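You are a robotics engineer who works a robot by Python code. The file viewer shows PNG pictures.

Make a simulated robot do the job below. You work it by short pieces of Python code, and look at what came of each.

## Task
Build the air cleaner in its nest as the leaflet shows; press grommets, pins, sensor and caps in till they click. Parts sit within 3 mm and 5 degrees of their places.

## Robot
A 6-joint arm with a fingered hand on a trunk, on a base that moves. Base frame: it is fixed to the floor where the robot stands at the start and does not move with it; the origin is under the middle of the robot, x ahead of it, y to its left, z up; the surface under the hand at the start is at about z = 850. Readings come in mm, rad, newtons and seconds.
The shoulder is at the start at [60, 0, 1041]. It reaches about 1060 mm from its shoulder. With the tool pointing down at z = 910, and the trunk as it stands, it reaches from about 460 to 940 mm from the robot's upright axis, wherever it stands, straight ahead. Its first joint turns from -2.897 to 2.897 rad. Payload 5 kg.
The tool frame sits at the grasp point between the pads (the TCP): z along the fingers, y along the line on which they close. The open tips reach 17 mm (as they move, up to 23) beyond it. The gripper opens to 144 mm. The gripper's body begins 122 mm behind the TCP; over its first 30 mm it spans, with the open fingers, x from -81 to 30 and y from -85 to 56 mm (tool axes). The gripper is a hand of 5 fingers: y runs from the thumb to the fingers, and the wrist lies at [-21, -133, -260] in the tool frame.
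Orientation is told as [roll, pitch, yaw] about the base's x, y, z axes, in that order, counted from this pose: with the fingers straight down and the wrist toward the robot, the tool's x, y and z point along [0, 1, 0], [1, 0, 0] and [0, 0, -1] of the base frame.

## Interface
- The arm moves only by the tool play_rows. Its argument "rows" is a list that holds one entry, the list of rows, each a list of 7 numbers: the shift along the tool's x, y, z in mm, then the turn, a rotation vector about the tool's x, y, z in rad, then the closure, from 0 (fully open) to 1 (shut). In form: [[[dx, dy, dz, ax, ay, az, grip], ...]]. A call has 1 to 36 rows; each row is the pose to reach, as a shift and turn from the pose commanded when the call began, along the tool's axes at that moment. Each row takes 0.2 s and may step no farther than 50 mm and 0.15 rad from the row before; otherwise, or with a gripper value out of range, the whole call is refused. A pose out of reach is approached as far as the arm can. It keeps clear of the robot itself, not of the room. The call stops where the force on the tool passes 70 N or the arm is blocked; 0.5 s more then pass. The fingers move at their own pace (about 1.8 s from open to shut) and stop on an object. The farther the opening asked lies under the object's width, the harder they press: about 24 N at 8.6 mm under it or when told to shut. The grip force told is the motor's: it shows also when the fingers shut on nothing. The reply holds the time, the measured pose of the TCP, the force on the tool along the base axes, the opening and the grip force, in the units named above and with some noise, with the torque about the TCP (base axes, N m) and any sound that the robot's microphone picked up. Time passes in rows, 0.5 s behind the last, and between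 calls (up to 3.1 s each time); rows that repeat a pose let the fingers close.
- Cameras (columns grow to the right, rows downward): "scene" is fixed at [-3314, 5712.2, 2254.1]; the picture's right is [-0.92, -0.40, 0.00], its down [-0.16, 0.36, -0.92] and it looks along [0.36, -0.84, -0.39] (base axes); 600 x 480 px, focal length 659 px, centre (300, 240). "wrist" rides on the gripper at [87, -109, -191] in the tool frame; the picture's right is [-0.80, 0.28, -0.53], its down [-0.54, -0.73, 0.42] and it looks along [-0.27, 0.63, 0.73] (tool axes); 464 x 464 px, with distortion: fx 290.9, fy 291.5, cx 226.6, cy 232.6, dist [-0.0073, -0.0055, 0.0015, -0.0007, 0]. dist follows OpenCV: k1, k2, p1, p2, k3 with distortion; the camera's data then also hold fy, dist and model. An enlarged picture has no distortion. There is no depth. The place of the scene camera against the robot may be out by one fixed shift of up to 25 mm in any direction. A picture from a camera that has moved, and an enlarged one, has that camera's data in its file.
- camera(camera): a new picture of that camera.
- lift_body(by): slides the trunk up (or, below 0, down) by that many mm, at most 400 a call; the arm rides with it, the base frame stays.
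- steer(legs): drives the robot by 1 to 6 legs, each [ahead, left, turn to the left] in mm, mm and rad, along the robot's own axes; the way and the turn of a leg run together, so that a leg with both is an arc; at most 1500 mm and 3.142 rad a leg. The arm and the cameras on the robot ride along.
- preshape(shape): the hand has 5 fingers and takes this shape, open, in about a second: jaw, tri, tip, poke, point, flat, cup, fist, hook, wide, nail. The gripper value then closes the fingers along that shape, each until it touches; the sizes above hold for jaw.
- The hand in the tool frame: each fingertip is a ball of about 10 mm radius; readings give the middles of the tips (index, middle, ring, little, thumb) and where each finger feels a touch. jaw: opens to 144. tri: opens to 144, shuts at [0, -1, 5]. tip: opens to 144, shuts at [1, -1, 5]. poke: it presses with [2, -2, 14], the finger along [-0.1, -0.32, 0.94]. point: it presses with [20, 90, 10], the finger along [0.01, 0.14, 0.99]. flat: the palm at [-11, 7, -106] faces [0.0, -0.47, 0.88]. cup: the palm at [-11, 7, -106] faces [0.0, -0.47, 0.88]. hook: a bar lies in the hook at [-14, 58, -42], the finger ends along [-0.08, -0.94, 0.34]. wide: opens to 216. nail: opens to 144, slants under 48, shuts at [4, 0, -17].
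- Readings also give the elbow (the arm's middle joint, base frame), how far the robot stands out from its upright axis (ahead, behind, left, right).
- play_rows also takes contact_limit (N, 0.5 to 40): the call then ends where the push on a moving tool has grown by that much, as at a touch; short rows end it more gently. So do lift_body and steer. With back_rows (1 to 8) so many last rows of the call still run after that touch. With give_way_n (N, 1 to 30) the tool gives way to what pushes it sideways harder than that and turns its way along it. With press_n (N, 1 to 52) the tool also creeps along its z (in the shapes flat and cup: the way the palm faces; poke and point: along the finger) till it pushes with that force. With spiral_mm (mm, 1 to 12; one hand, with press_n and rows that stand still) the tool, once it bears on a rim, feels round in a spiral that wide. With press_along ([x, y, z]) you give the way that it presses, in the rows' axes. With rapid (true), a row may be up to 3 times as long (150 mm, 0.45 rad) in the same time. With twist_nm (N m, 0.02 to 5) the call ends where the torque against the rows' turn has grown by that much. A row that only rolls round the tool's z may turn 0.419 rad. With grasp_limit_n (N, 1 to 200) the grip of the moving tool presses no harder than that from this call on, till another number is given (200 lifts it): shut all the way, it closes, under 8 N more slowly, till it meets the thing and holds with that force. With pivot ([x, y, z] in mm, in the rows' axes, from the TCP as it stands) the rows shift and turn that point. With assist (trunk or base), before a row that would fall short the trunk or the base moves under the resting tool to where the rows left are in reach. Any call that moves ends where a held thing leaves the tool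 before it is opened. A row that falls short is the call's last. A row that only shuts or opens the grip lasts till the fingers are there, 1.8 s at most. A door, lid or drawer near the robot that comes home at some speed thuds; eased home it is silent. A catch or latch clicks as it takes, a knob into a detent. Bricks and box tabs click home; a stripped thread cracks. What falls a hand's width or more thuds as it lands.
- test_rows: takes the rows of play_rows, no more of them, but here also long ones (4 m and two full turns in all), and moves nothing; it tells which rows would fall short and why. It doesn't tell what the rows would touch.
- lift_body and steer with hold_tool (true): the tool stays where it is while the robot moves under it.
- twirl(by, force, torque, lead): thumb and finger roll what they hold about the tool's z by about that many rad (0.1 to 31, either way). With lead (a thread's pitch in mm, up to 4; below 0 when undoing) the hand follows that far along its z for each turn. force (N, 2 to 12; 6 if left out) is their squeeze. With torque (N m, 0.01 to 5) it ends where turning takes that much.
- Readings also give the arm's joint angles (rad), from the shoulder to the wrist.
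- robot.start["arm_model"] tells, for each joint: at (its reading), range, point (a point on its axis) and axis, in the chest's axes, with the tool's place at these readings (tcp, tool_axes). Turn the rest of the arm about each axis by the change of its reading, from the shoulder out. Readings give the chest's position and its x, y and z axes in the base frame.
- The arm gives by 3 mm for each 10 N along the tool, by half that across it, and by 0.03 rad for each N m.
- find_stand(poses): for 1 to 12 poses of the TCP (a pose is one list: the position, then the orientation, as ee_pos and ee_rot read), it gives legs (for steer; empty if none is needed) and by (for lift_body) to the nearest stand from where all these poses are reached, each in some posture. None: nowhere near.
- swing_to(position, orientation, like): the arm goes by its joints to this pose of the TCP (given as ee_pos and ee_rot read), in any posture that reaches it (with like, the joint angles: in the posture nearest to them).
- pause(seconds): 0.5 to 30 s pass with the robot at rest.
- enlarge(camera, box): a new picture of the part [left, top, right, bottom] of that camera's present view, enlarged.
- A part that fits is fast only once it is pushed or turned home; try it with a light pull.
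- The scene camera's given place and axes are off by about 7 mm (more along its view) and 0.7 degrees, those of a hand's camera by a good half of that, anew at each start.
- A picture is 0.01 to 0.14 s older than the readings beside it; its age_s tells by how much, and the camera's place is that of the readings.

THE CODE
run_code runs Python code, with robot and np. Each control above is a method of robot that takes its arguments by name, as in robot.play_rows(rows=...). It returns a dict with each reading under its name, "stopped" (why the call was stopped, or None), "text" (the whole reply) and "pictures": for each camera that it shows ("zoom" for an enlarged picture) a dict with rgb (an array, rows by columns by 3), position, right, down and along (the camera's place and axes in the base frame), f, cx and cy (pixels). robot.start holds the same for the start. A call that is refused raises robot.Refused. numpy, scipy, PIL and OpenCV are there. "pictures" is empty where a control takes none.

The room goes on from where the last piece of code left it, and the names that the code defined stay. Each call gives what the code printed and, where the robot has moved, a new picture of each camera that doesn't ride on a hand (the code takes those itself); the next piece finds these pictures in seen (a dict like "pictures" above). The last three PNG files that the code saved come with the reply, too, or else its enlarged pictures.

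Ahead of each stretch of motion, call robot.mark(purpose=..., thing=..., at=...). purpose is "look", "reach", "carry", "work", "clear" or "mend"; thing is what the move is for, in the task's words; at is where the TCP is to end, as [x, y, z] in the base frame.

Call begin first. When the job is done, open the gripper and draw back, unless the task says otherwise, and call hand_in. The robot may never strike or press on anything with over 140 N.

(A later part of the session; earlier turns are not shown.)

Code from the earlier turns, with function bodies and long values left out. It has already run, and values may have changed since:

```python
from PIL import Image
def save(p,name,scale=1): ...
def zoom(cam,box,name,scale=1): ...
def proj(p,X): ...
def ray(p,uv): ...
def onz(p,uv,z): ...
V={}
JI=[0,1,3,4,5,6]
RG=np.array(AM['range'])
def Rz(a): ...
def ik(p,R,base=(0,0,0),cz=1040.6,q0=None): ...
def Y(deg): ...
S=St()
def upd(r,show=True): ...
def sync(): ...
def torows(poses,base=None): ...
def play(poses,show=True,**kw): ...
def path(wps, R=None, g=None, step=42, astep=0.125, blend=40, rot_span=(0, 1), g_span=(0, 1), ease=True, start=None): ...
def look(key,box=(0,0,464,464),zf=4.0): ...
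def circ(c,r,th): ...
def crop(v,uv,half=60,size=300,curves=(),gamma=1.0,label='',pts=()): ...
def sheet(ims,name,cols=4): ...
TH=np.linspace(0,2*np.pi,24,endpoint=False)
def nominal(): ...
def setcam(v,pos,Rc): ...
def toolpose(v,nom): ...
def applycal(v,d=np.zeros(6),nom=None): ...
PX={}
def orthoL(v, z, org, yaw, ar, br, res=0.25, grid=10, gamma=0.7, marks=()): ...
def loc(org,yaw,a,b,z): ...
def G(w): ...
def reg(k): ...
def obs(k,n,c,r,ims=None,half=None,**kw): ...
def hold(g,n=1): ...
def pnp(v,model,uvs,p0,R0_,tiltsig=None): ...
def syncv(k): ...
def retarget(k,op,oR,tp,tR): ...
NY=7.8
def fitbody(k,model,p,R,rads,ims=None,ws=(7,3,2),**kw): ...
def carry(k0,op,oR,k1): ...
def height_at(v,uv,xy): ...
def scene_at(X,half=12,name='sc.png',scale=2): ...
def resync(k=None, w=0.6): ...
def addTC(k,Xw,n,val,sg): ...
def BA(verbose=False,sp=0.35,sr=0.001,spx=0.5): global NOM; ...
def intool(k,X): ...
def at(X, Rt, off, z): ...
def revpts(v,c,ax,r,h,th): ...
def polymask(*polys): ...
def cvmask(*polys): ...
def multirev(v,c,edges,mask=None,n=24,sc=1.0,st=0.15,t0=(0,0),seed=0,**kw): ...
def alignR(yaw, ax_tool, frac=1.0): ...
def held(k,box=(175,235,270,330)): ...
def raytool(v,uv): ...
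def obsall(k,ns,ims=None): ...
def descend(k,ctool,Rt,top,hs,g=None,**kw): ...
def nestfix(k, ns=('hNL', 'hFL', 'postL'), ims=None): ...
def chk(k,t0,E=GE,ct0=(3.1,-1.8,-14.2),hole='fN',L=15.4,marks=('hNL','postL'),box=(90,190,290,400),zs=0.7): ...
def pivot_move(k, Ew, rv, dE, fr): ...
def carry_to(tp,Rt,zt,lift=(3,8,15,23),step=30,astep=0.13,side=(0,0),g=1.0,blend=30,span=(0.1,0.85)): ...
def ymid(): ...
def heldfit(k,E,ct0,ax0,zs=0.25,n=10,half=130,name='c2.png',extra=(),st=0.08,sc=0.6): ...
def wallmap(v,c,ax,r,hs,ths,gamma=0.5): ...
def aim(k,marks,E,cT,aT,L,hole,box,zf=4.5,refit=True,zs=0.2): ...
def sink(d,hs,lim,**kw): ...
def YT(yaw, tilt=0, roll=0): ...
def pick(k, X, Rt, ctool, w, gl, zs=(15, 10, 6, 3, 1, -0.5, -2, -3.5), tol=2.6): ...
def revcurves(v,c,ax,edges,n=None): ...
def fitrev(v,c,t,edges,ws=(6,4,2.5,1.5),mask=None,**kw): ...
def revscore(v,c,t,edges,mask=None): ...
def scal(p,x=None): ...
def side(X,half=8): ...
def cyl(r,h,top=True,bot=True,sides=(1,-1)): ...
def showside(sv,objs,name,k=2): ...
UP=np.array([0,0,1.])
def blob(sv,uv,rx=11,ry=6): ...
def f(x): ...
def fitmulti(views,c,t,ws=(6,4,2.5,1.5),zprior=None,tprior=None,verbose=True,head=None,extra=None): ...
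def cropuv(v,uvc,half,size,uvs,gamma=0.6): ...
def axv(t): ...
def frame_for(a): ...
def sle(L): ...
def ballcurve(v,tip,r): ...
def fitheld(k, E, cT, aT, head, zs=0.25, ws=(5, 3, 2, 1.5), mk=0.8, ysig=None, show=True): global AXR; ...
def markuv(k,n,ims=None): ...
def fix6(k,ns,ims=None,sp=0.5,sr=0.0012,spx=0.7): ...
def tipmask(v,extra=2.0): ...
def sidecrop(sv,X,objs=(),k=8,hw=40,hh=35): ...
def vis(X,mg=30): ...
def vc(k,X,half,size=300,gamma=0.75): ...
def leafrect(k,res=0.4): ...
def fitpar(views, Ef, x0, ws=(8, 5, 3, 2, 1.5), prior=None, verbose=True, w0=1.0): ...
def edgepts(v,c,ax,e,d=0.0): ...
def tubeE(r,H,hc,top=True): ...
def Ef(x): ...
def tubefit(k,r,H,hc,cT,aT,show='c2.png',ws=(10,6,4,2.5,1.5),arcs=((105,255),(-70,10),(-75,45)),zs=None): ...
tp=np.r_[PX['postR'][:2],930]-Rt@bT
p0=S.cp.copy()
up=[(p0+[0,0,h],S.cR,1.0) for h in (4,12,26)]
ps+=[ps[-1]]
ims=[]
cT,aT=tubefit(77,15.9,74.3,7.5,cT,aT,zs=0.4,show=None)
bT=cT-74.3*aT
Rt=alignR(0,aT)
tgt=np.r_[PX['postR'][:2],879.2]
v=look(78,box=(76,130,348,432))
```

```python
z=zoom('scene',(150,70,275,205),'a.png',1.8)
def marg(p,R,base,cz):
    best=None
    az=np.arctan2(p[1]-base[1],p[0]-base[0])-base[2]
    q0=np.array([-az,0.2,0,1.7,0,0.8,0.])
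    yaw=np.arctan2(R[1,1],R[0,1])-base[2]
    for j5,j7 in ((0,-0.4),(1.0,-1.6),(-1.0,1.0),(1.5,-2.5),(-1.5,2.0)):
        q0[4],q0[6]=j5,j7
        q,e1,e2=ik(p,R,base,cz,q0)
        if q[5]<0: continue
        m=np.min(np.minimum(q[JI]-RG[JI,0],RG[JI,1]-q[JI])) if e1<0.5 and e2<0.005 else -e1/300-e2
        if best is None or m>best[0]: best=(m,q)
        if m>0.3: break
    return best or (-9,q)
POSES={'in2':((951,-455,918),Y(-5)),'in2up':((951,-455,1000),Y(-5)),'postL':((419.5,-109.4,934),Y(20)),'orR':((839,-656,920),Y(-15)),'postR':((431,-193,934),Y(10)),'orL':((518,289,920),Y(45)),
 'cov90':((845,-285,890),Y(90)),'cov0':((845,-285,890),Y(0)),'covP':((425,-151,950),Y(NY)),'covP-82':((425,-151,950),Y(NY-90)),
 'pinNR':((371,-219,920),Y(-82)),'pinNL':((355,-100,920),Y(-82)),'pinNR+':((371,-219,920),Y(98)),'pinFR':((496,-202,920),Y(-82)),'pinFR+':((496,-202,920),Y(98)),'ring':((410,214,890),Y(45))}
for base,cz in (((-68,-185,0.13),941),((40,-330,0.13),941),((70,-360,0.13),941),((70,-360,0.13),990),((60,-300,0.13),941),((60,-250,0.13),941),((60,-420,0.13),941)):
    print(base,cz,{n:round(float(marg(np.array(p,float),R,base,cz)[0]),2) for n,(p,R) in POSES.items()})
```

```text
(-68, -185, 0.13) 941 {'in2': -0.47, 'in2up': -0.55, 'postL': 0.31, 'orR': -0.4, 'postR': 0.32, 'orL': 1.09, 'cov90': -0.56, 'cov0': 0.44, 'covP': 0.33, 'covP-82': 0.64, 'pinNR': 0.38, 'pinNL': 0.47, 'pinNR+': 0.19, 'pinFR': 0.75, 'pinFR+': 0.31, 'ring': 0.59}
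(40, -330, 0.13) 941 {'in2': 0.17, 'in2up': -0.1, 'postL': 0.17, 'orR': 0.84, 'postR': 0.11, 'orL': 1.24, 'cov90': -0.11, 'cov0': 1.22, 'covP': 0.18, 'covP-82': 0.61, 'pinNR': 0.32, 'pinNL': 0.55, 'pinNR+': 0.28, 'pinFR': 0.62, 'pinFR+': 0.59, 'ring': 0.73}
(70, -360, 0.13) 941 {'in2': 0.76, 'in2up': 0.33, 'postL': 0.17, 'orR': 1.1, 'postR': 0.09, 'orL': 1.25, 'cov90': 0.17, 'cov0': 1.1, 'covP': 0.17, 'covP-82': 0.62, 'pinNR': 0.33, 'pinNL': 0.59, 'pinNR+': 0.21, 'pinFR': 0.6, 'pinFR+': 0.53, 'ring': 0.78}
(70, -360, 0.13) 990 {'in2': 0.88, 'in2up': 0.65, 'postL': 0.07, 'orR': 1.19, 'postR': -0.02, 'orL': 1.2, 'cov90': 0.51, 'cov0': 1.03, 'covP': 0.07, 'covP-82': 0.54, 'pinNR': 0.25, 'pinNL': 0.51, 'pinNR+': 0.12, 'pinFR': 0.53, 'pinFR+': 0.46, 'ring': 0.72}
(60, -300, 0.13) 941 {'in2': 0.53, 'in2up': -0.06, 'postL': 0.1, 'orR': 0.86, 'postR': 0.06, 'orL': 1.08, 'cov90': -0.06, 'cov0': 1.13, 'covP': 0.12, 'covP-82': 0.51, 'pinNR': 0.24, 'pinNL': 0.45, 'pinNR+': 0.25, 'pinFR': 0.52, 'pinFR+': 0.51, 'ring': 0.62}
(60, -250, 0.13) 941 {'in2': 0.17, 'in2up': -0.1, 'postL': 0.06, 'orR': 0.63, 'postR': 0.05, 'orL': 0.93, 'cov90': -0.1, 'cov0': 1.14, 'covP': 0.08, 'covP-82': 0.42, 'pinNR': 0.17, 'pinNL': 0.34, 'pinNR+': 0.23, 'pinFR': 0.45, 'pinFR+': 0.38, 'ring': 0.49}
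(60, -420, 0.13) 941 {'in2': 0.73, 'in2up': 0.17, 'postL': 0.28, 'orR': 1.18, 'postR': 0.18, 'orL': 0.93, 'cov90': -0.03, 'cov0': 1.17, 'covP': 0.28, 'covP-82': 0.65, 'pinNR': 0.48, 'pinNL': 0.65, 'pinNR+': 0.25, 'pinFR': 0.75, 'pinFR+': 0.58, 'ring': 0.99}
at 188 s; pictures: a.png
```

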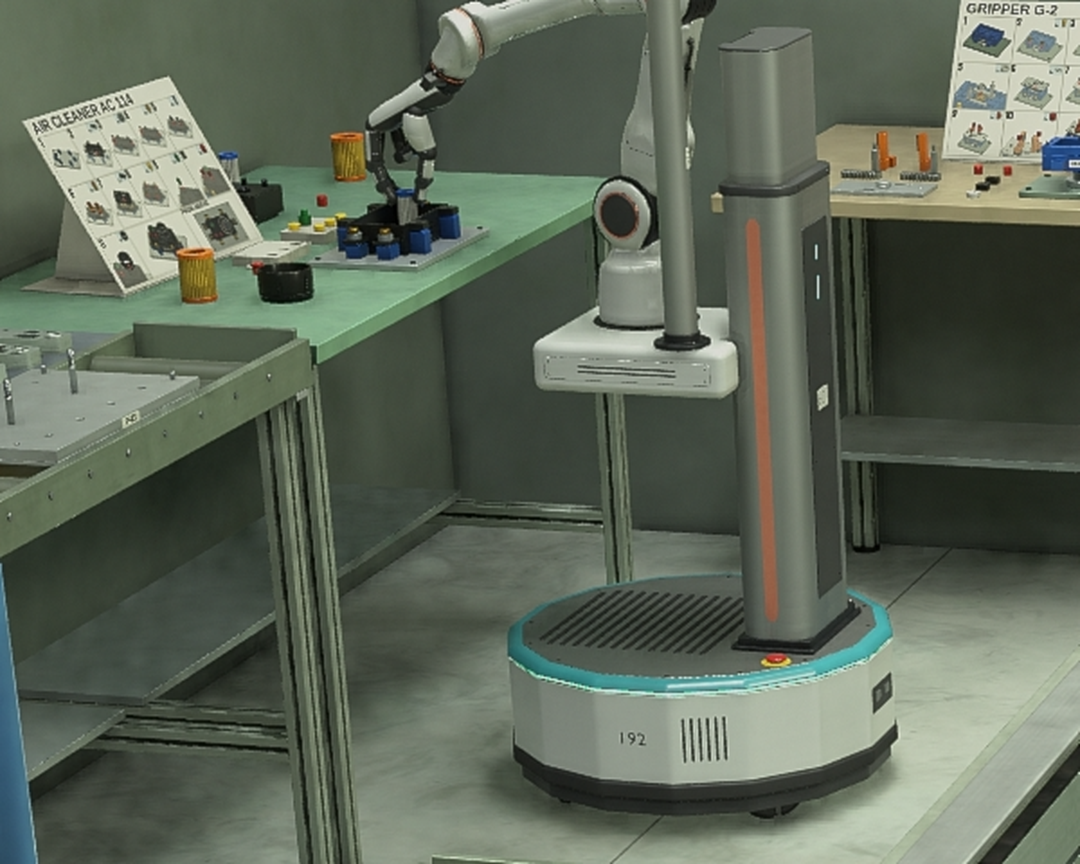

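```python
POSES.pop('cov0');POSES.pop('covP-82')
POSES['cov90']=((855,-286,885),YT(95.5,0,12)); POSES['cov90up']=((855,-286,950),YT(95.5,0,12)); POSES['covP']=((425,-151,945),YT(NY,0,12)); POSES['postR']=((431,-193,934),Y(5)); POSES['postL']=((419.5,-109.4,934),Y(10))
POSES['redL']=((545,80,850),Y(20)); POSES['cap']=((386,-85,965),Y(10)); POSES['ringP']=((430,-187,990),Y(10))
for base,cz in (((60,-380,0.13),941),((80,-380,0.13),941),((80,-410,0.13),941),((95,-420,0.13),941),((80,-410,0.0),941),((80,-410,-0.15),941)):
    print(base,cz,{n:round(float(marg(np.array(p,float),R,base,cz)[0]),2) for n,(p,R) in POSES.items()})
```

```text
(60, -380, 0.13) 941 {'in2': 0.7, 'in2up': -0.01, 'postL': 0.23, 'orR': 1.1, 'postR': 0.14, 'orL': 1.13, 'cov90': 0.59, 'covP': 0.28, 'pinNR': 0.39, 'pinNL': 0.65, 'pinNR+': 0.24, 'pinFR': 0.67, 'pinFR+': 0.57, 'ring': 0.86, 'cov90up': 0.34, 'redL': 0.71, 'cap': 0.3, 'ringP': 0.26}
(80, -380, 0.13) 941 {'in2': 0.86, 'in2up': 0.55, 'postL': 0.21, 'orR': 1.19, 'postR': 0.11, 'orL': 1.19, 'cov90': 0.58, 'covP': 0.25, 'pinNR': 0.36, 'pinNL': 0.63, 'pinNR+': 0.19, 'pinFR': 0.62, 'pinFR+': 0.51, 'ring': 0.83, 'cov90up': 0.6, 'redL': 0.67, 'cap': 0.28, 'ringP': 0.23}
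(80, -410, 0.13) 941 {'in2': 0.88, 'in2up': 0.59, 'postL': 0.26, 'orR': 1.25, 'postR': 0.15, 'orL': 1.04, 'cov90': 0.63, 'covP': 0.31, 'pinNR': 0.42, 'pinNL': 0.65, 'pinNR+': 0.2, 'pinFR': 0.69, 'pinFR+': 0.52, 'ring': 0.93, 'cov90up': 0.65, 'redL': 0.75, 'cap': 0.34, 'ringP': 0.27}
(95, -420, 0.13) 941 {'in2': 0.99, 'in2up': 0.75, 'postL': 0.27, 'orR': 1.2, 'postR': 0.14, 'orL': 1.03, 'cov90': 0.63, 'covP': 0.32, 'pinNR': 0.43, 'pinNL': 0.63, 'pinNR+': 0.17, 'pinFR': 0.68, 'pinFR+': 0.49, 'ring': 0.95, 'cov90up': 0.66, 'redL': 0.75, 'cap': 0.35, 'ringP': 0.27}
(80, -410, 0.0) 941 {'in2': 0.89, 'in2up': 0.61, 'postL': 0.28, 'orR': 1.26, 'postR': 0.16, 'orL': 1.0, 'cov90': 0.64, 'covP': 0.33, 'pinNR': 0.44, 'pinNL': 0.64, 'pinNR+': 0.2, 'pinFR': 0.7, 'pinFR+': 0.53, 'ring': 0.96, 'cov90up': 0.67, 'redL': 0.77, 'cap': 0.36, 'ringP': 0.28}
(80, -410, -0.15) 941 {'in2': 0.89, 'in2up': 0.61, 'postL': 0.3, 'orR': 1.25, 'postR': 0.17, 'orL': 0.95, 'cov90': 0.65, 'covP': 0.35, 'pinNR': 0.46, 'pinNL': 0.63, 'pinNR+': 0.21, 'pinFR': 0.72, 'pinFR+': 0.53, 'ring': 0.99, 'cov90up': 0.66, 'redL': 0.8, 'cap': 0.38, 'ringP': 0.3}
at 188 s; pictures: none, as the robot has not moved
```

```python
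v=V[74]
for uv in ((640,927),(347,1008)): print('foot',onz(v,np.array(uv)/0.55,0).round())
print('corner',onz(v,np.array((736,873))/0.55,850).round(),onz(v,np.array((550,147))/0.55,850).round())
robot.mark(purpose='clear',thing='inner filter',at=[431,-193,985])
syncv(78)
r=play([(S.cp,S.cR,G(48))]*2)
v=look(79,box=(76,130,348,432)); reg(79); fix6(79,['hFL','t2'])
x=fitpar([(v,None)],lambda x:[((x[0],x[1],x[2]),UP,[('C',15.9,-0.6,105,255,30),('C',15.9,-7.5,-70,30,20),('C',15.9,-73.7,-75,45,30)])],[430.9,-192.8,939.5],ws=(10,6,4,2,1.5),prior=lambda y:(y[:2]-PX['postR'][:2])/0.2)
Image.fromarray(cropuv(v,proj(v,x-[0,0,35])[0],170,600,fitpar.used[0])).save('c2.png')
```

```text
foot [  284. -1514.     0.]
foot [ 204. -900.    0.]
corner [ 367. -811.  850.] [1057. -715.  850.]
ee_pos: [431.7, -191.8, 935.1] | ee_rot: [-0.039, -0.009, 0.007] | wrist_force: [0.2, -0.1, -0.3] | mean force: [-0.34, 0.1, 0.26] | width: 45.9 | gripper_force: 0.1 | fingertips: [[12.7, 34.0, 6.0], [-11.9, 34.5, 6.3], [-35.2, -9.9, -78.4], [-51.6, -12.4, -87.8], [0.3, -34.9, 4.7]] | joint angles: [0.22, -0.382, 0.0, 2.267, -0.127, 0.698, -0.323] | joints allow a turn about the tool's z of: [0.0, 0.0]
fix [-0.09 -0.16 -0.33] [-0.0006  0.0007 -0.0001] px [[0.1, -0.4], [-0.1, 0.8]]
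par [ 431.17 -192.67  940.34] med 0.05
at 190 s; pictures: scene, c2.png
```

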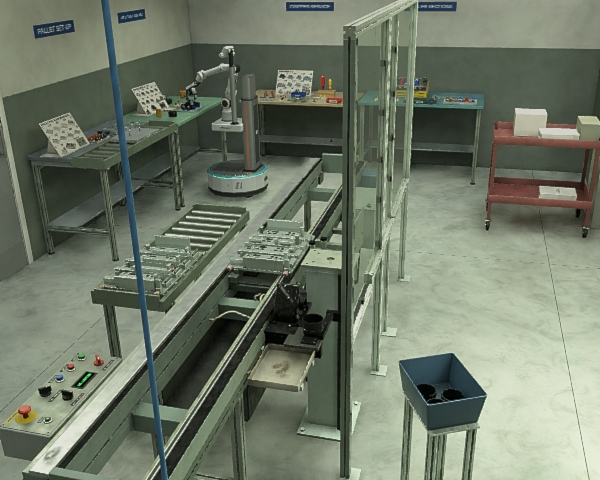

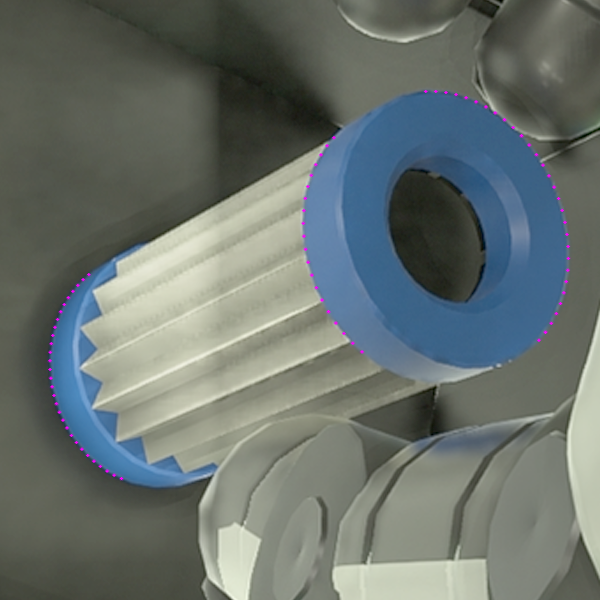

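```python
v=V[79]
x=fitpar([(v,None)],lambda x:[((x[0],x[1],879.2),UP,[('C',5.5,0,0,360,40),('C',x[2],x[3]-879.2,-70,70,30),('L',x[2],-3,-11,1),('L',x[2],-3,-11,-1)])],[*PX['postL'][:2],7.9,865.5],ws=(4,3,2,1.5))
Image.fromarray(cropuv(v,proj(v,PX['postL']-[0,0,7])[0],70,400,fitpar.used[0],0.5)).save('c2.png')
syncv(79); p0=S.cp.copy()
robot.mark(purpose='reach',thing='inner filter',at=[951,-455,918])
# after the drive the base will be shifted by dB; aim so that the arm only has to stretch on from there
dB=np.array([80+68.3,-410+188.1,0])
ps=[(p0+[0,0,h],S.cR,G(w)) for h,w in ((6,52),(20,56))]
ps+=path([p0+[0,0,62],np.array([520,-200,1005.])],R=Y(0),g=G(70),step=40,blend=35,start=ps[-1])
print(len(ps),robot.test_rows(rows=[torows(ps)])['text'][:60]); r=play(ps)
leg=Rz(-0.13)@dB; print(leg)
r=upd(robot.steer(legs=[[float(leg[0]),float(leg[1]),0.0]])); sync()
print([l for l in S.r['text'].split('\n') if l.startswith(('stands','chest','trunk','robot x','elbow'))])
v=look(80); reg(80); save(v,'a.png',0.55)
```

```text
par [ 419.93 -109.44    7.86  864.47] med 0.24
8 every row is in reach
fingertips at the last pose, as now be
ee_pos: [520.3, -200.2, 1005.2] | ee_rot: [-0.003, 0.004, 0.001] | wrist_force: [0.4, -0.3, -0.8] | width: 67.7 | gripper_force: 0.1 | fingertips: [[13.1, 44.3, 6.2], [-11.9, 44.2, 5.7], [-35.2, -9.8, -77.5], [-52.3, -11.8, -87.4], [-1.7, -46.5, 4.1]] | joint angles: [0.241, -0.145, 0.0, 1.883, -0.141, 0.892, -0.393] | joints allow a turn about the tool's z of: [2.269, -1.92]
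[ 118.28281259 -239.25232757    0.        ]
ee_pos: [669.3, -418.9, 1006.0] | ee_rot: [-0.003, 0.002, 0.001] | wrist_force: [-0.8, -0.1, 0.0] | width: 67.8 | gripper_force: 0.0 | fingertips: [[13.1, 44.3, 6.2], [-11.9, 44.2, 5.7], [-35.2, -9.8, -77.5], [-52.3, -11.8, -87.4], [-1.7, -46.5, 4.1]] | joint angles: [0.241, -0.145, 0.0, 1.885, -0.14, 0.887, -0.391]
['elbow: [126.3, -396.0, 1296.6]', 'trunk travel left (down, up): [-351.0, 239.0]', 'robot x, y, heading: [80.1, -405.2, 0.126]', 'stands out: [675.0, 319.0, 319.0, 319.0]', 'chest position: [80.2, -405.0, 941.1]', 'chest axes: [[0.9916, 0.1293, -0.0005], [-0.1293, 0.9916, -0.0004], [0.0004, 0.0005, 1.0]]']
at 194 s; pictures: scene, c2.png, a.png
```

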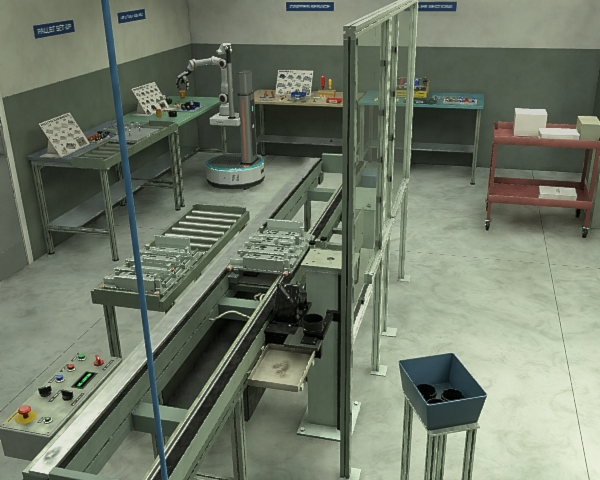

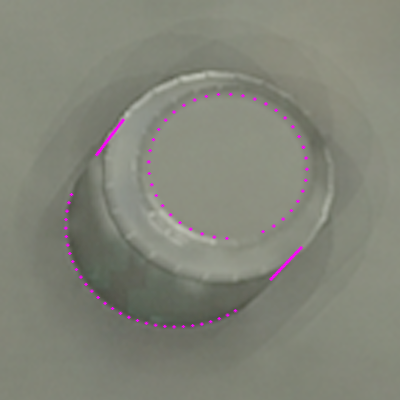

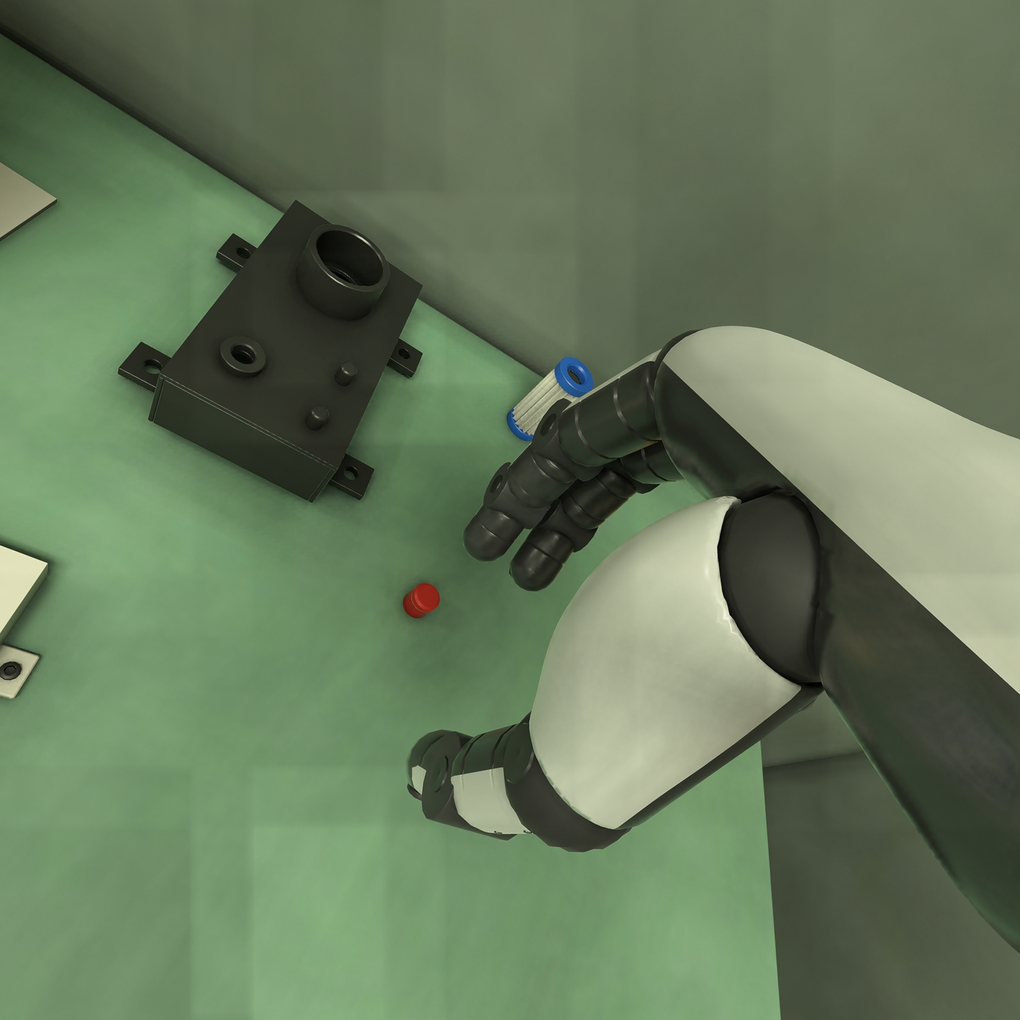

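```python
BASE=(80.1,-405.1,0.128); CZ=941.1
v=V[80]; k_=1/0.55
W=[onz(v,np.array(uv)*k_,850) for uv in ((3,37),(285,210),(425,298),(538,368))]; print(np.round(W))
x=fitpar([(v,None)],lambda x:[((x[0],x[1],868.2),UP,[('C',8.6,-1,105,255,30),('C',8.6,-17.7,-75,75,30)])],PX['redR'][:2]); 
x=fitpar([(v,None)],lambda x:[((x[0],x[1],924.3),UP,[('C',15.9,-0.6,105,255,30),('C',15.9,-73.7,-75,20,30)])],PX['in2'][:2]); 
Image.fromarray(crop(v,np.array([270,350])*k_,330,1100,(),0.55)).save('a.png')
# finger outline in the tool frame at this opening, from the joint model of the last picture is unknown; use the stated spans
for yaw in (0,20,35,50): print(yaw,[ (round(float(m[0]),2)) for m in (marg(np.array([951,-455,918.]),Y(yaw),BASE,CZ),marg(np.array([951,-455,965.]),Y(yaw),BASE,CZ),marg(np.array([951,-455,965.]),Y(-yaw),BASE,CZ))])
```

```text
[[ 958.  -18.  850.]
 [ 991. -210.  850.]
 [1010. -333.  850.]
 [1028. -449.  850.]]
par [ 754.26 -433.12] med 0.01
par [ 952.63 -455.52] med 0.0
0 [0.86, 0.72, 0.72]
20 [0.68, 0.47, 0.75]
35 [0.22, -0.05, 0.65]
50 [-0.1, -0.15, 0.36]
at 194 s; pictures: a.png
```

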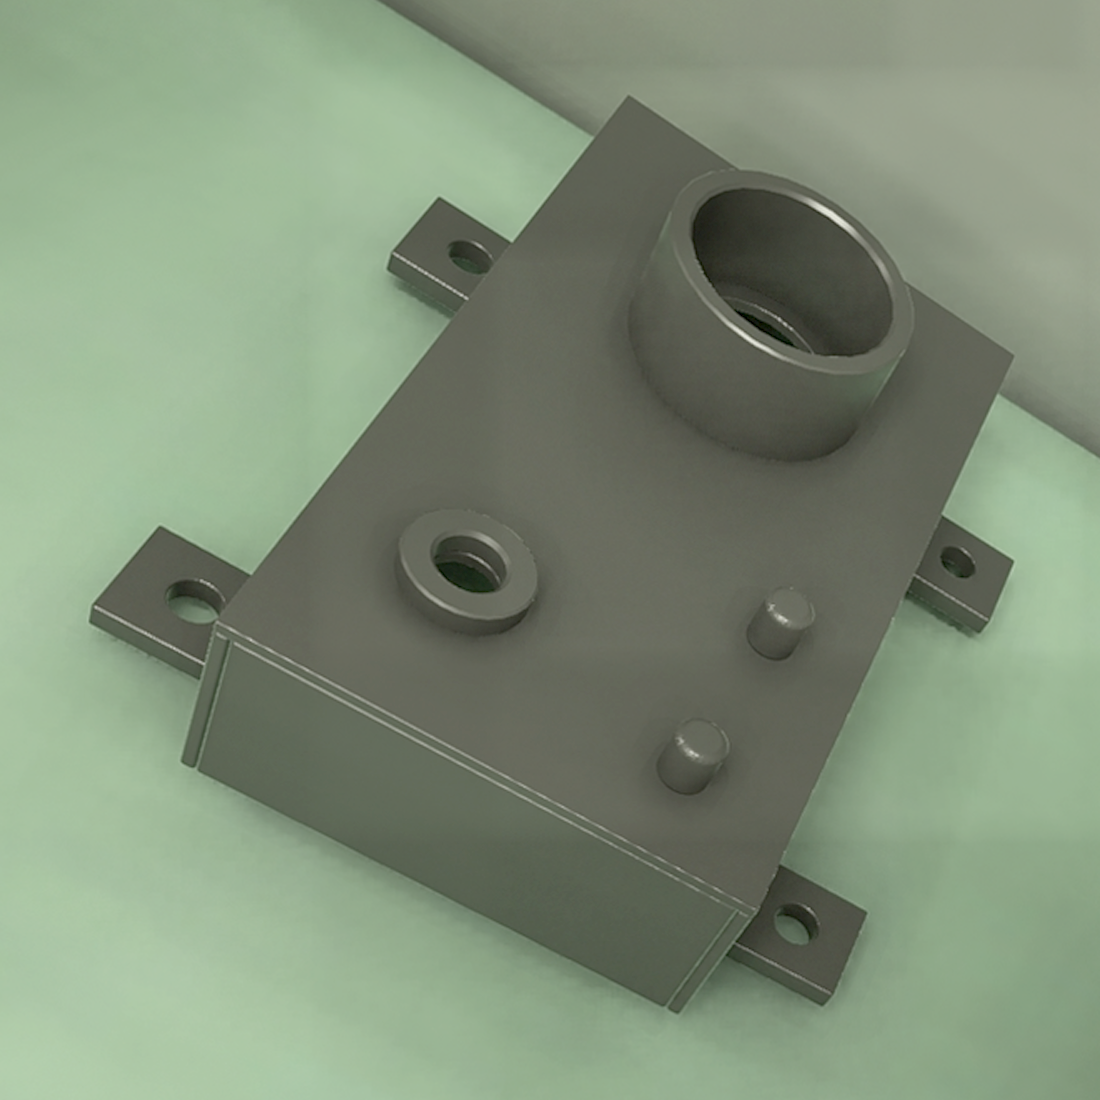

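```python
def onx(k,uv,x):
    v=V[k]; p,Rt=v['tool']; o,d=ray(v,uv); o=Rt.T@(o-p); d=Rt.T@d; return (o+d*(x-o[0])/d[0]).round(1)
print('w56 DIP,PIP',onx(75,(432,182),21.5),onx(75,(529,65),22.5))
print('w22 DIP,PIP',onx(76,(404,243),21.5),onx(76,(505,117),22.5))
print('w138 DIP,PIP',onx(74,np.array((516,447))/0.55,21.5),onx(74,np.array((558,420))/0.55,22.5))
print('w68 DIP,PIP',onx(80,np.array((496,484))/0.55,21.5),onx(80,np.array((549,421))/0.55,22.5))
print('thumb w56',onx(75,(338,665),11),onx(75,(480,635),13))
# is there a gap between bench and wall?
v=V[80]; Image.fromarray(crop(v,np.array([480,330])*k_,130,700,(),0.55)).save('a.png')
v=V[74]; Image.fromarray(crop(v,np.array([560,160])*k_,200,700,(),0.55)).save('b.png')
```

```text
w56 DIP,PIP [21.5 55.5 -6.3] [ 22.5  68.7 -39.3]
w22 DIP,PIP [21.5 38.4 -4. ] [ 22.5  54.5 -36.5]
w138 DIP,PIP [ 21.5  82.3 -10.9] [ 22.5  69.8 -46.4]
w68 DIP,PIP [21.5 63.8 -4.4] [ 22.5  75.9 -38.4]
thumb w56 [ 11.  -53.1 -20. ] [ 13.  -56.6 -64.8]
at 194 s; pictures: a.png, b.png
```

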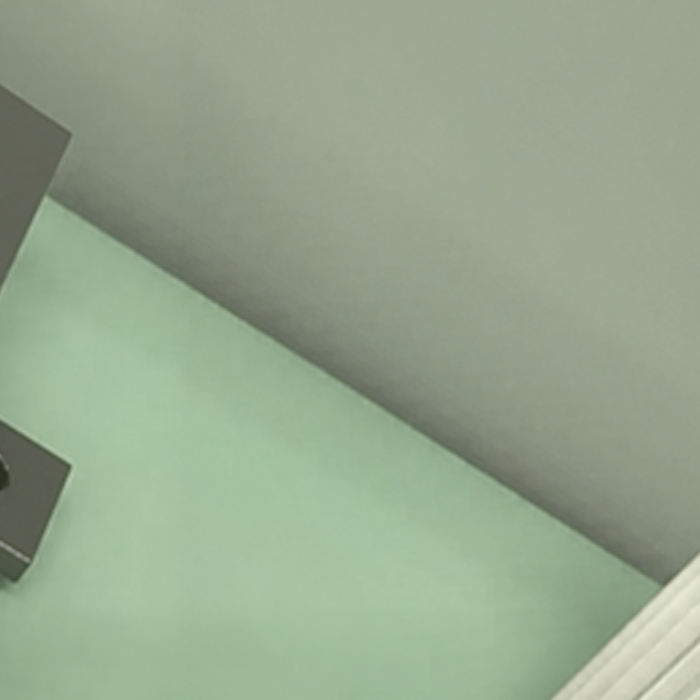

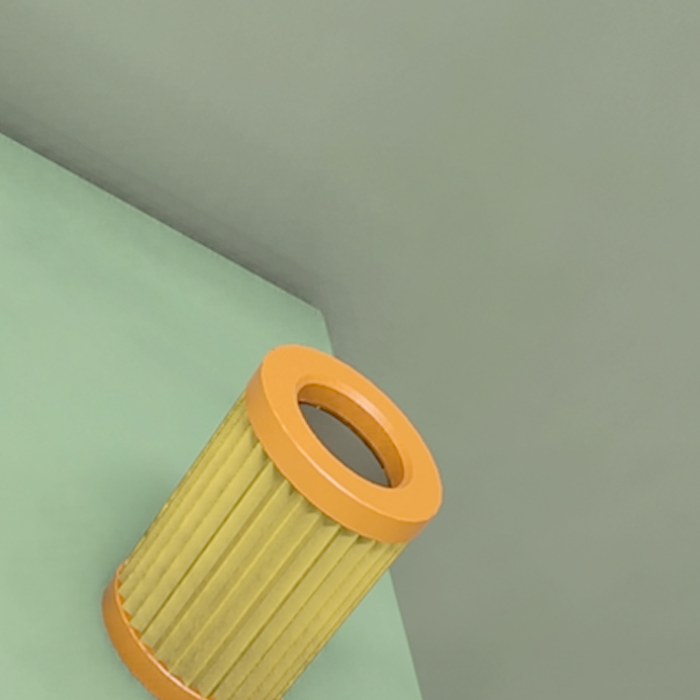

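```python
PX['in2']=np.array([952.3,-455.5,924.3]); Rt=Y(-45); t=PX['in2']-Rt@np.array([-0.5,0,-6.0]); syncv(80)
ps=path([t+[-60,0,55],t+[0,0,34]],R=Rt,g=G(48),step=42,blend=50,rot_span=(0,0.8),g_span=(0,0.7)); ps+=[ps[-1]]
print(len(ps),robot.test_rows(rows=[torows(ps)])['text'][:60]); r=play(ps)
v=look(81,box=(76,130,348,432)); reg(81); save(v,'a.png',0.75)
x=fitpar([(v,None)],lambda x:[((x[0],x[1],x[2]),UP,[('C',15.9,-0.6,105,255,30),('C',15.9,-7.5,-70,10,20),('C',15.9,-73.7,-75,30,30)])],PX['in2'],ws=(14,10,6,4,2,1.5),prior=lambda y:(y[2]-924.3)/0.3); print(intool(81,x))
Image.fromarray(cropuv(v,proj(v,x-[0,0,35])[0],170,400,fitpar.used[0])).save('c2.png')
```

```text
11 every row is in reach
fingertips at the last pose, as now be
ee_pos: [951.6, -454.3, 953.1] | ee_rot: [0.001, 0.001, -0.784] | wrist_force: [-0.4, 0.3, 0.4] | width: 48.8 | gripper_force: 0.1 | fingertips: [[12.2, 33.3, 6.2], [-11.4, 34.7, 5.0], [-35.3, -10.4, -78.8], [-51.0, -11.7, -87.9], [-0.3, -36.0, 4.7]] | joint angles: [0.101, 0.871, 0.0, 0.611, -0.899, 1.445, 0.466] | joints allow a turn about the tool's z of: [0.175, -1.222]
par [ 951.76 -455.23  924.25] med 0.02
[-0.44  0.26 28.86]
at 197 s; pictures: scene, a.png, c2.png
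```

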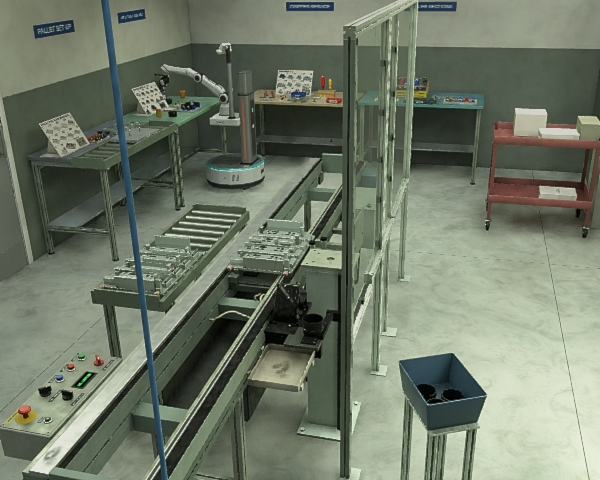

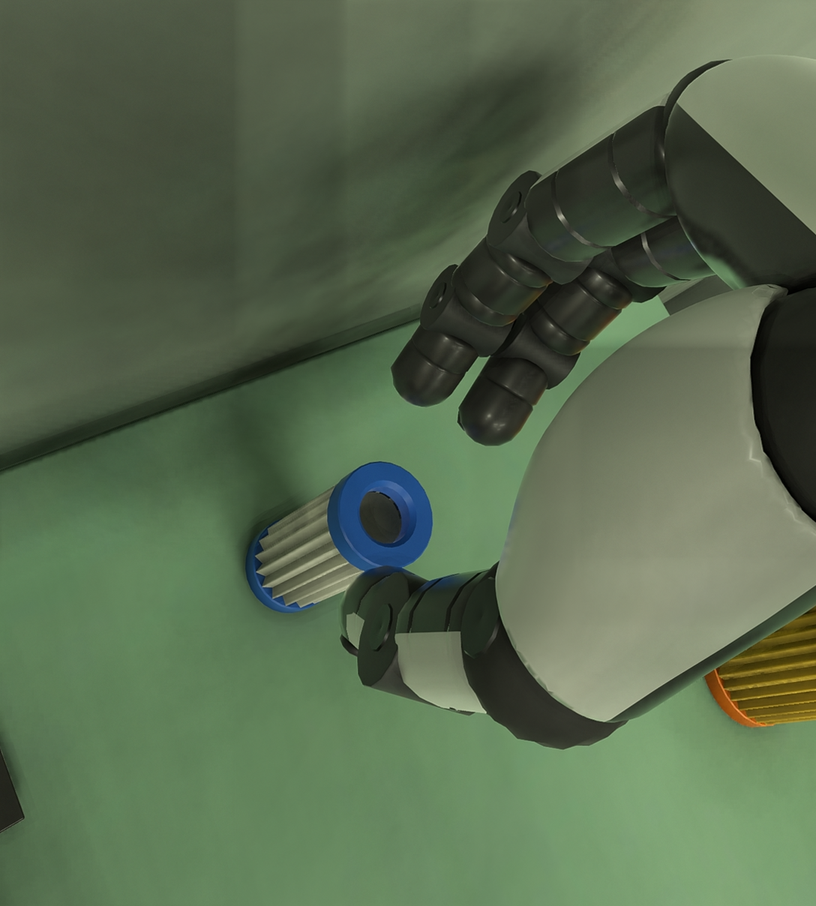

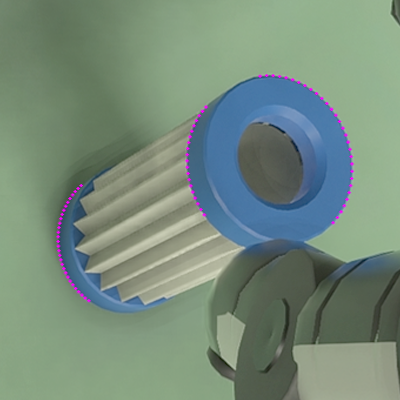

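```python
r=descend(81,np.array([-0.4,0.2,-6.0]),Y(-45),x,(24,13,5,1,0))
r=play(hold(1.0,2),grasp_limit_n=7.5)
v=look(82,box=(116,180,348,412)); reg(82)
cT,aT=tubefit(82,15.9,74.3,7.5,np.array([-0.5,0,-6.0]),np.array([0,0,-1.]),zs=0.7)
```

```text
ee_pos: [951.8, -456.0, 917.0] | ee_rot: [0.001, 0.001, -0.784] | wrist_force: [-0.4, -0.7, -0.3] | width: 48.8 | gripper_force: 0.1 | fingertips: [[12.2, 33.3, 6.2], [-11.4, 34.7, 5.0], [-35.3, -10.4, -78.8], [-51.0, -11.7, -87.9], [-0.3, -36.0, 4.7]] | joint angles: [0.101, 0.845, 0.0, 0.744, -0.878, 1.328, 0.56] | joints allow a turn about the tool's z of: [0.175, -1.396]
from seat [-0.1  -1.19 -1.25]
ee_pos: [951.8, -456.0, 917.3] | ee_rot: [0.0, -0.002, -0.786] | wrist_force: [0.0, -0.6, -0.1] | mean force: [-0.1, -0.16, 0.17] | width: 23.1 | gripper_force: 7.7 | fingertips: [[11.7, 19.5, 6.3], [-12.9, 20.6, 4.7], [-34.3, -9.9, -89.6], [-52.2, -8.6, -96.6], [-0.7, -24.4, 4.0]] | touch: [[6.4, 14.1, 5.6], [-9.8, 13.5, 5.0], -, -, [-0.7, -16.1, 4.0]] | joint angles: [0.101, 0.845, 0.0, 0.744, -0.878, 1.328, 0.56] | joints allow a turn about the tool's z of: [0.175, -1.396]
top [ 950.98 -456.09  923.79] bottom [ 951.12 -456.09  849.49] tilt [-0.1  0. ] in tool [-1.13 -0.   -6.64] [-0. -0. -1.]
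at 201 s; pictures: scene, c2.png
```

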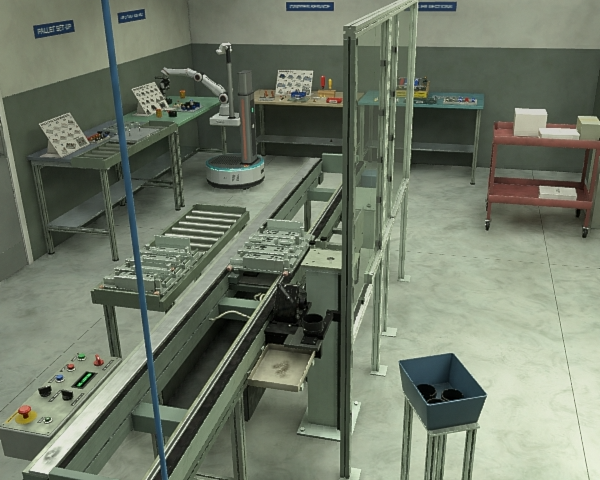

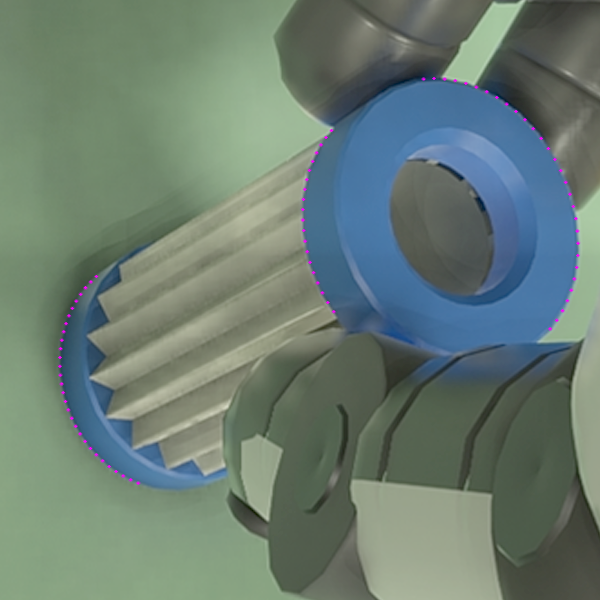

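```python
Rt=alignR(8,aT); bT=cT-74.3*aT
tp=np.r_[PX['postL'][:2],930]-Rt@bT
robot.mark(purpose='carry',thing='inner filter',at=[float(tp[0]),float(tp[1]),933.])
syncv(82); p0=S.cp.copy(); up=[(p0+[-dx,0,h],S.cR,1.0) for dx,h in ((0,4),(1,12),(4,26))]
ps=up+path([np.array([890,-445,1000]),np.array([540,-175,1022]),np.r_[tp[:2]+[25,-10],1018],tp],R=Rt,step=40,blend=60,rot_span=(0.12,0.85),start=up[-1]); ps+=[ps[-1]]
print(len(ps),robot.test_rows(rows=[torows(ps)])['text'][:60]); r=play(ps)
v=look(83,box=(56,130,348,432)); reg(83); save(v,'a.png',0.8)
```

```text
23 every row is in reach
fingertips at the last pose, as now be
ee_pos: [421.5, -107.0, 999.7] | ee_rot: [0.001, 0.004, 0.14] | wrist_force: [-0.2, 0.8, -0.3] | width: 24.9 | gripper_force: 7.5 | fingertips: [[12.6, 19.1, 5.5], [-12.5, 22.4, 5.2], [-34.5, -6.3, -92.6], [-52.2, -7.3, -100.2], [-0.7, -24.4, 4.0]] | touch: [[6.7, 12.5, 5.1], [-8.9, 14.0, 5.0], -, -, [-1.3, -15.4, 3.4]] | joint angles: [-0.888, -0.452, 0.0, 2.157, -0.899, 1.248, 0.716] | joints allow a turn about the tool's z of: [2.094, -2.618]
at 206 s; pictures: scene, a.png
```

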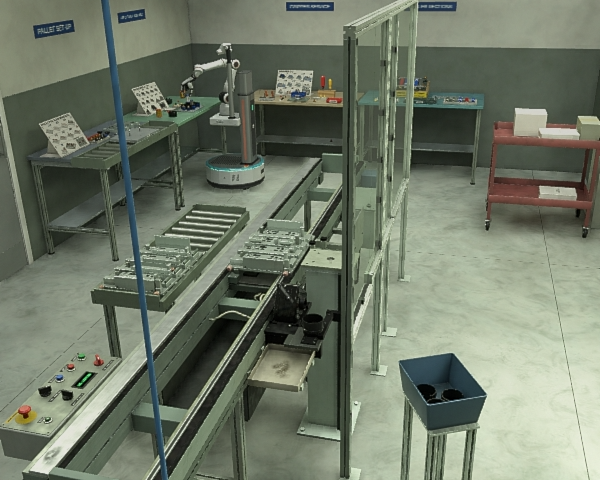

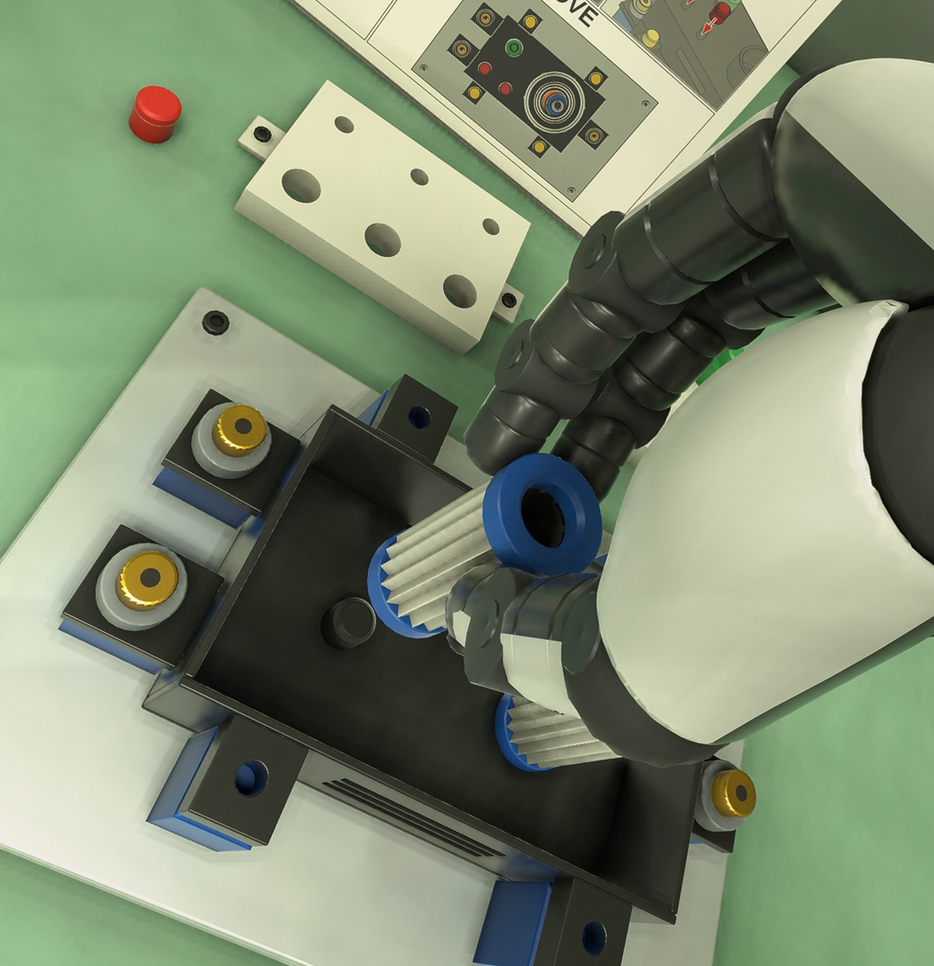

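```python
ims=[]
fix6(83,['hFL','hNL','bFL','t1','t2','t3','u1'],ims,sp=1.5,sr=0.003); v=V[83]
n='postL'; ims.append(crop(v,proj(v,PX[n])[0],50,200,[circ(PX[n],5.5,TH),circ(PX[n]-[0,0,2],7.9,TH[::3])],0.5))
sheet(ims,'a.png')
cT,aT=tubefit(83,15.9,74.3,7.5,cT,aT,zs=0.4)
print(v['tool'][0],S.p,S.cp)
x=fitpar([(v,None)],lambda x:[((x[0],x[1],850+x[3]),UP,[('C',x[2],-1,105,255,30),('C',x[2],-x[3]+0.5,-75,75,30)])],[*onz(v,np.array([153,124])/0.8,850)[:2],8.7,18],ws=(10,7,5,3,2,1.5))
PX['redL']=np.array([x[0],x[1],850+x[3]])
```

```text
fix [-1.08  0.34  0.05] [-0.0001  0.0025 -0.001 ] px [[0.1, -0.7], [-0.2, 0.4], [10.3, -5.3], [-0.1, 0.4], [-0.1, 0.3], [-0.3, 0.2], [-0.3, 0.1]]
top [ 421.19 -108.5  1006.8 ] bottom [ 418.26 -106.94  932.57] tilt [ 2.3 -1.2] in tool [-2.04  0.4  -7.37] [-0.024  0.029 -0.999]
[ 420.46054329 -106.5207295   999.43355361] [ 421.5 -107.   999.7] [ 419.30068174 -108.30621227  997.65491171]
par [549.61  73.31   8.81  17.49] med 0.01
at 206 s; pictures: a.png, c2.png
```

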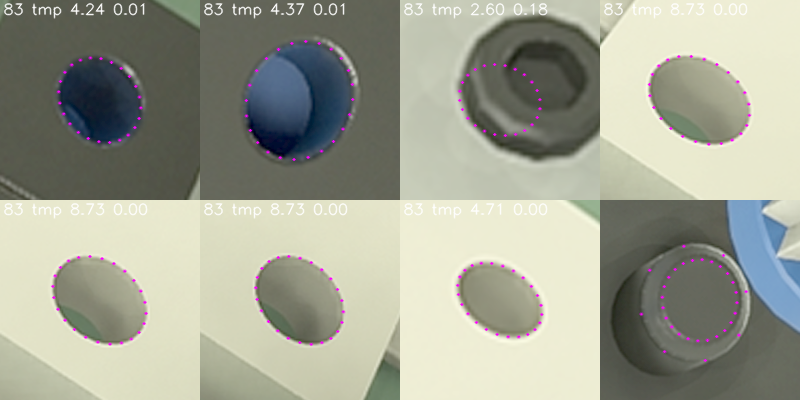

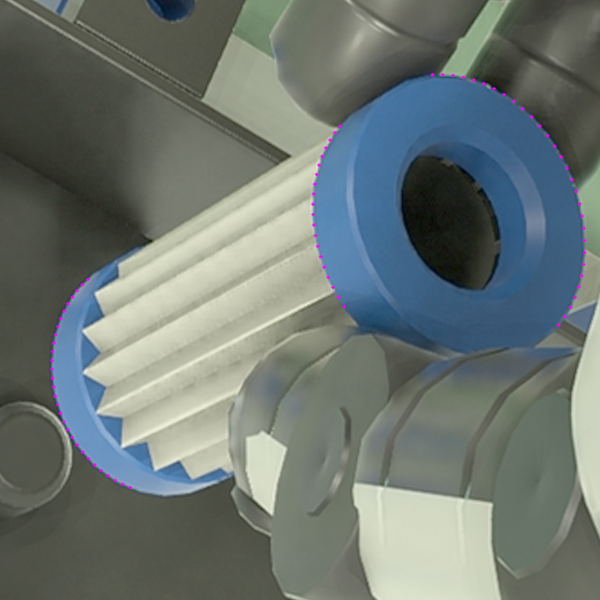

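```python
fix6(83,['hFL','hNL','t1','t2','t3','u1'],sp=1.5,sr=0.003); cT,aT=tubefit(83,15.9,74.3,7.5,cT,aT,zs=0.4,show=None)
bT=cT-74.3*aT; Rt=alignR(8,aT); tgt=np.r_[419.6,-109.4,879.2]
r=descend(83,bT,Rt,tgt,(43,28,14,6))
r=play([(S.cp+[0,0,-h],S.cR,1.0) for h in (4,8,12,16,19,21,23,25)],contact_limit=3)
v=look(84,box=(56,130,348,432)); reg(84); fix6(84,['hFL','hNL','t2','t3'],sp=1,sr=0.002)
c_,a_=tubefit(84,15.9,74.3,7.5,cT,aT,zs=0.4)
```

```text
fix [-1.14  0.39 -0.01] [-0.0008  0.002  -0.0006] px [[0.3, -0.8], [-0.2, 0.2], [0.1, 0.2], [0.1, 0.2], [-0.3, 0.2], [-0.1, -0.1]]
top [ 421.11 -108.44 1006.76] bottom [ 418.21 -106.94  932.54] tilt [ 2.2 -1.2] in tool [-2.03  0.38 -7.4 ] [-0.024  0.029 -0.999]
ee_pos: [419.4, -109.5, 952.3] | ee_rot: [-0.026, -0.029, 0.139] | wrist_force: [0.2, 0.9, -0.8] | width: 22.8 | gripper_force: 4.8 | fingertips: [[12.6, 19.1, 5.5], [-13.3, 21.0, 4.9], [-34.5, -6.3, -92.6], [-52.2, -7.3, -100.2], [0.8, -23.7, 4.8]] | touch: [[8.2, 11.3, 4.9], [-10.0, 14.4, 5.2], -, -, [-0.2, -16.5, 5.0]] | joint angles: [-0.927, -0.442, 0.0, 2.276, -0.972, 1.152, 0.88] | joints allow a turn about the tool's z of: [3.316, -2.618]
from seat [ 0.22 -1.92  6.25]
ee_pos: [419.3, -109.1, 933.1] | ee_rot: [-0.024, -0.026, 0.139] | wrist_force: [-0.5, -0.6, -0.3] | width: 24.1 | gripper_force: 6.7 | fingertips: [[12.5, 19.1, 5.2], [-12.4, 21.1, 4.8], [-36.8, -6.9, -93.1], [-52.8, -8.4, -100.4], [-0.9, -24.8, 3.8]] | touch: [[7.2, 12.2, 5.2], [-10.6, 13.4, 5.3], -, -, [-0.1, -16.6, 4.9]] | joint angles: [-0.925, -0.429, 0.0, 2.314, -0.976, 1.103, 0.93] | joints allow a turn about the tool's z of: [3.142, -0.524] | stopped in row 7: the force on the tool changed by as much as was asked; the commanded pose now lies on the row's line, as far along as the tool got
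fix [-0.5   0.34  0.26] [-0.0002  0.0004 -0.0004] px [[0.2, -0.6], [-0.1, 0.2], [0.2, 0.2], [-0.2, 0.2]]
top [ 419.9  -110.52  940.35] bottom [ 419.67 -109.48  866.06] tilt [ 0.2 -0.8] in tool [-2.31  0.28 -7.64] [-0.039  0.028 -0.999]
at 209 s; pictures: scene, c2.png
```

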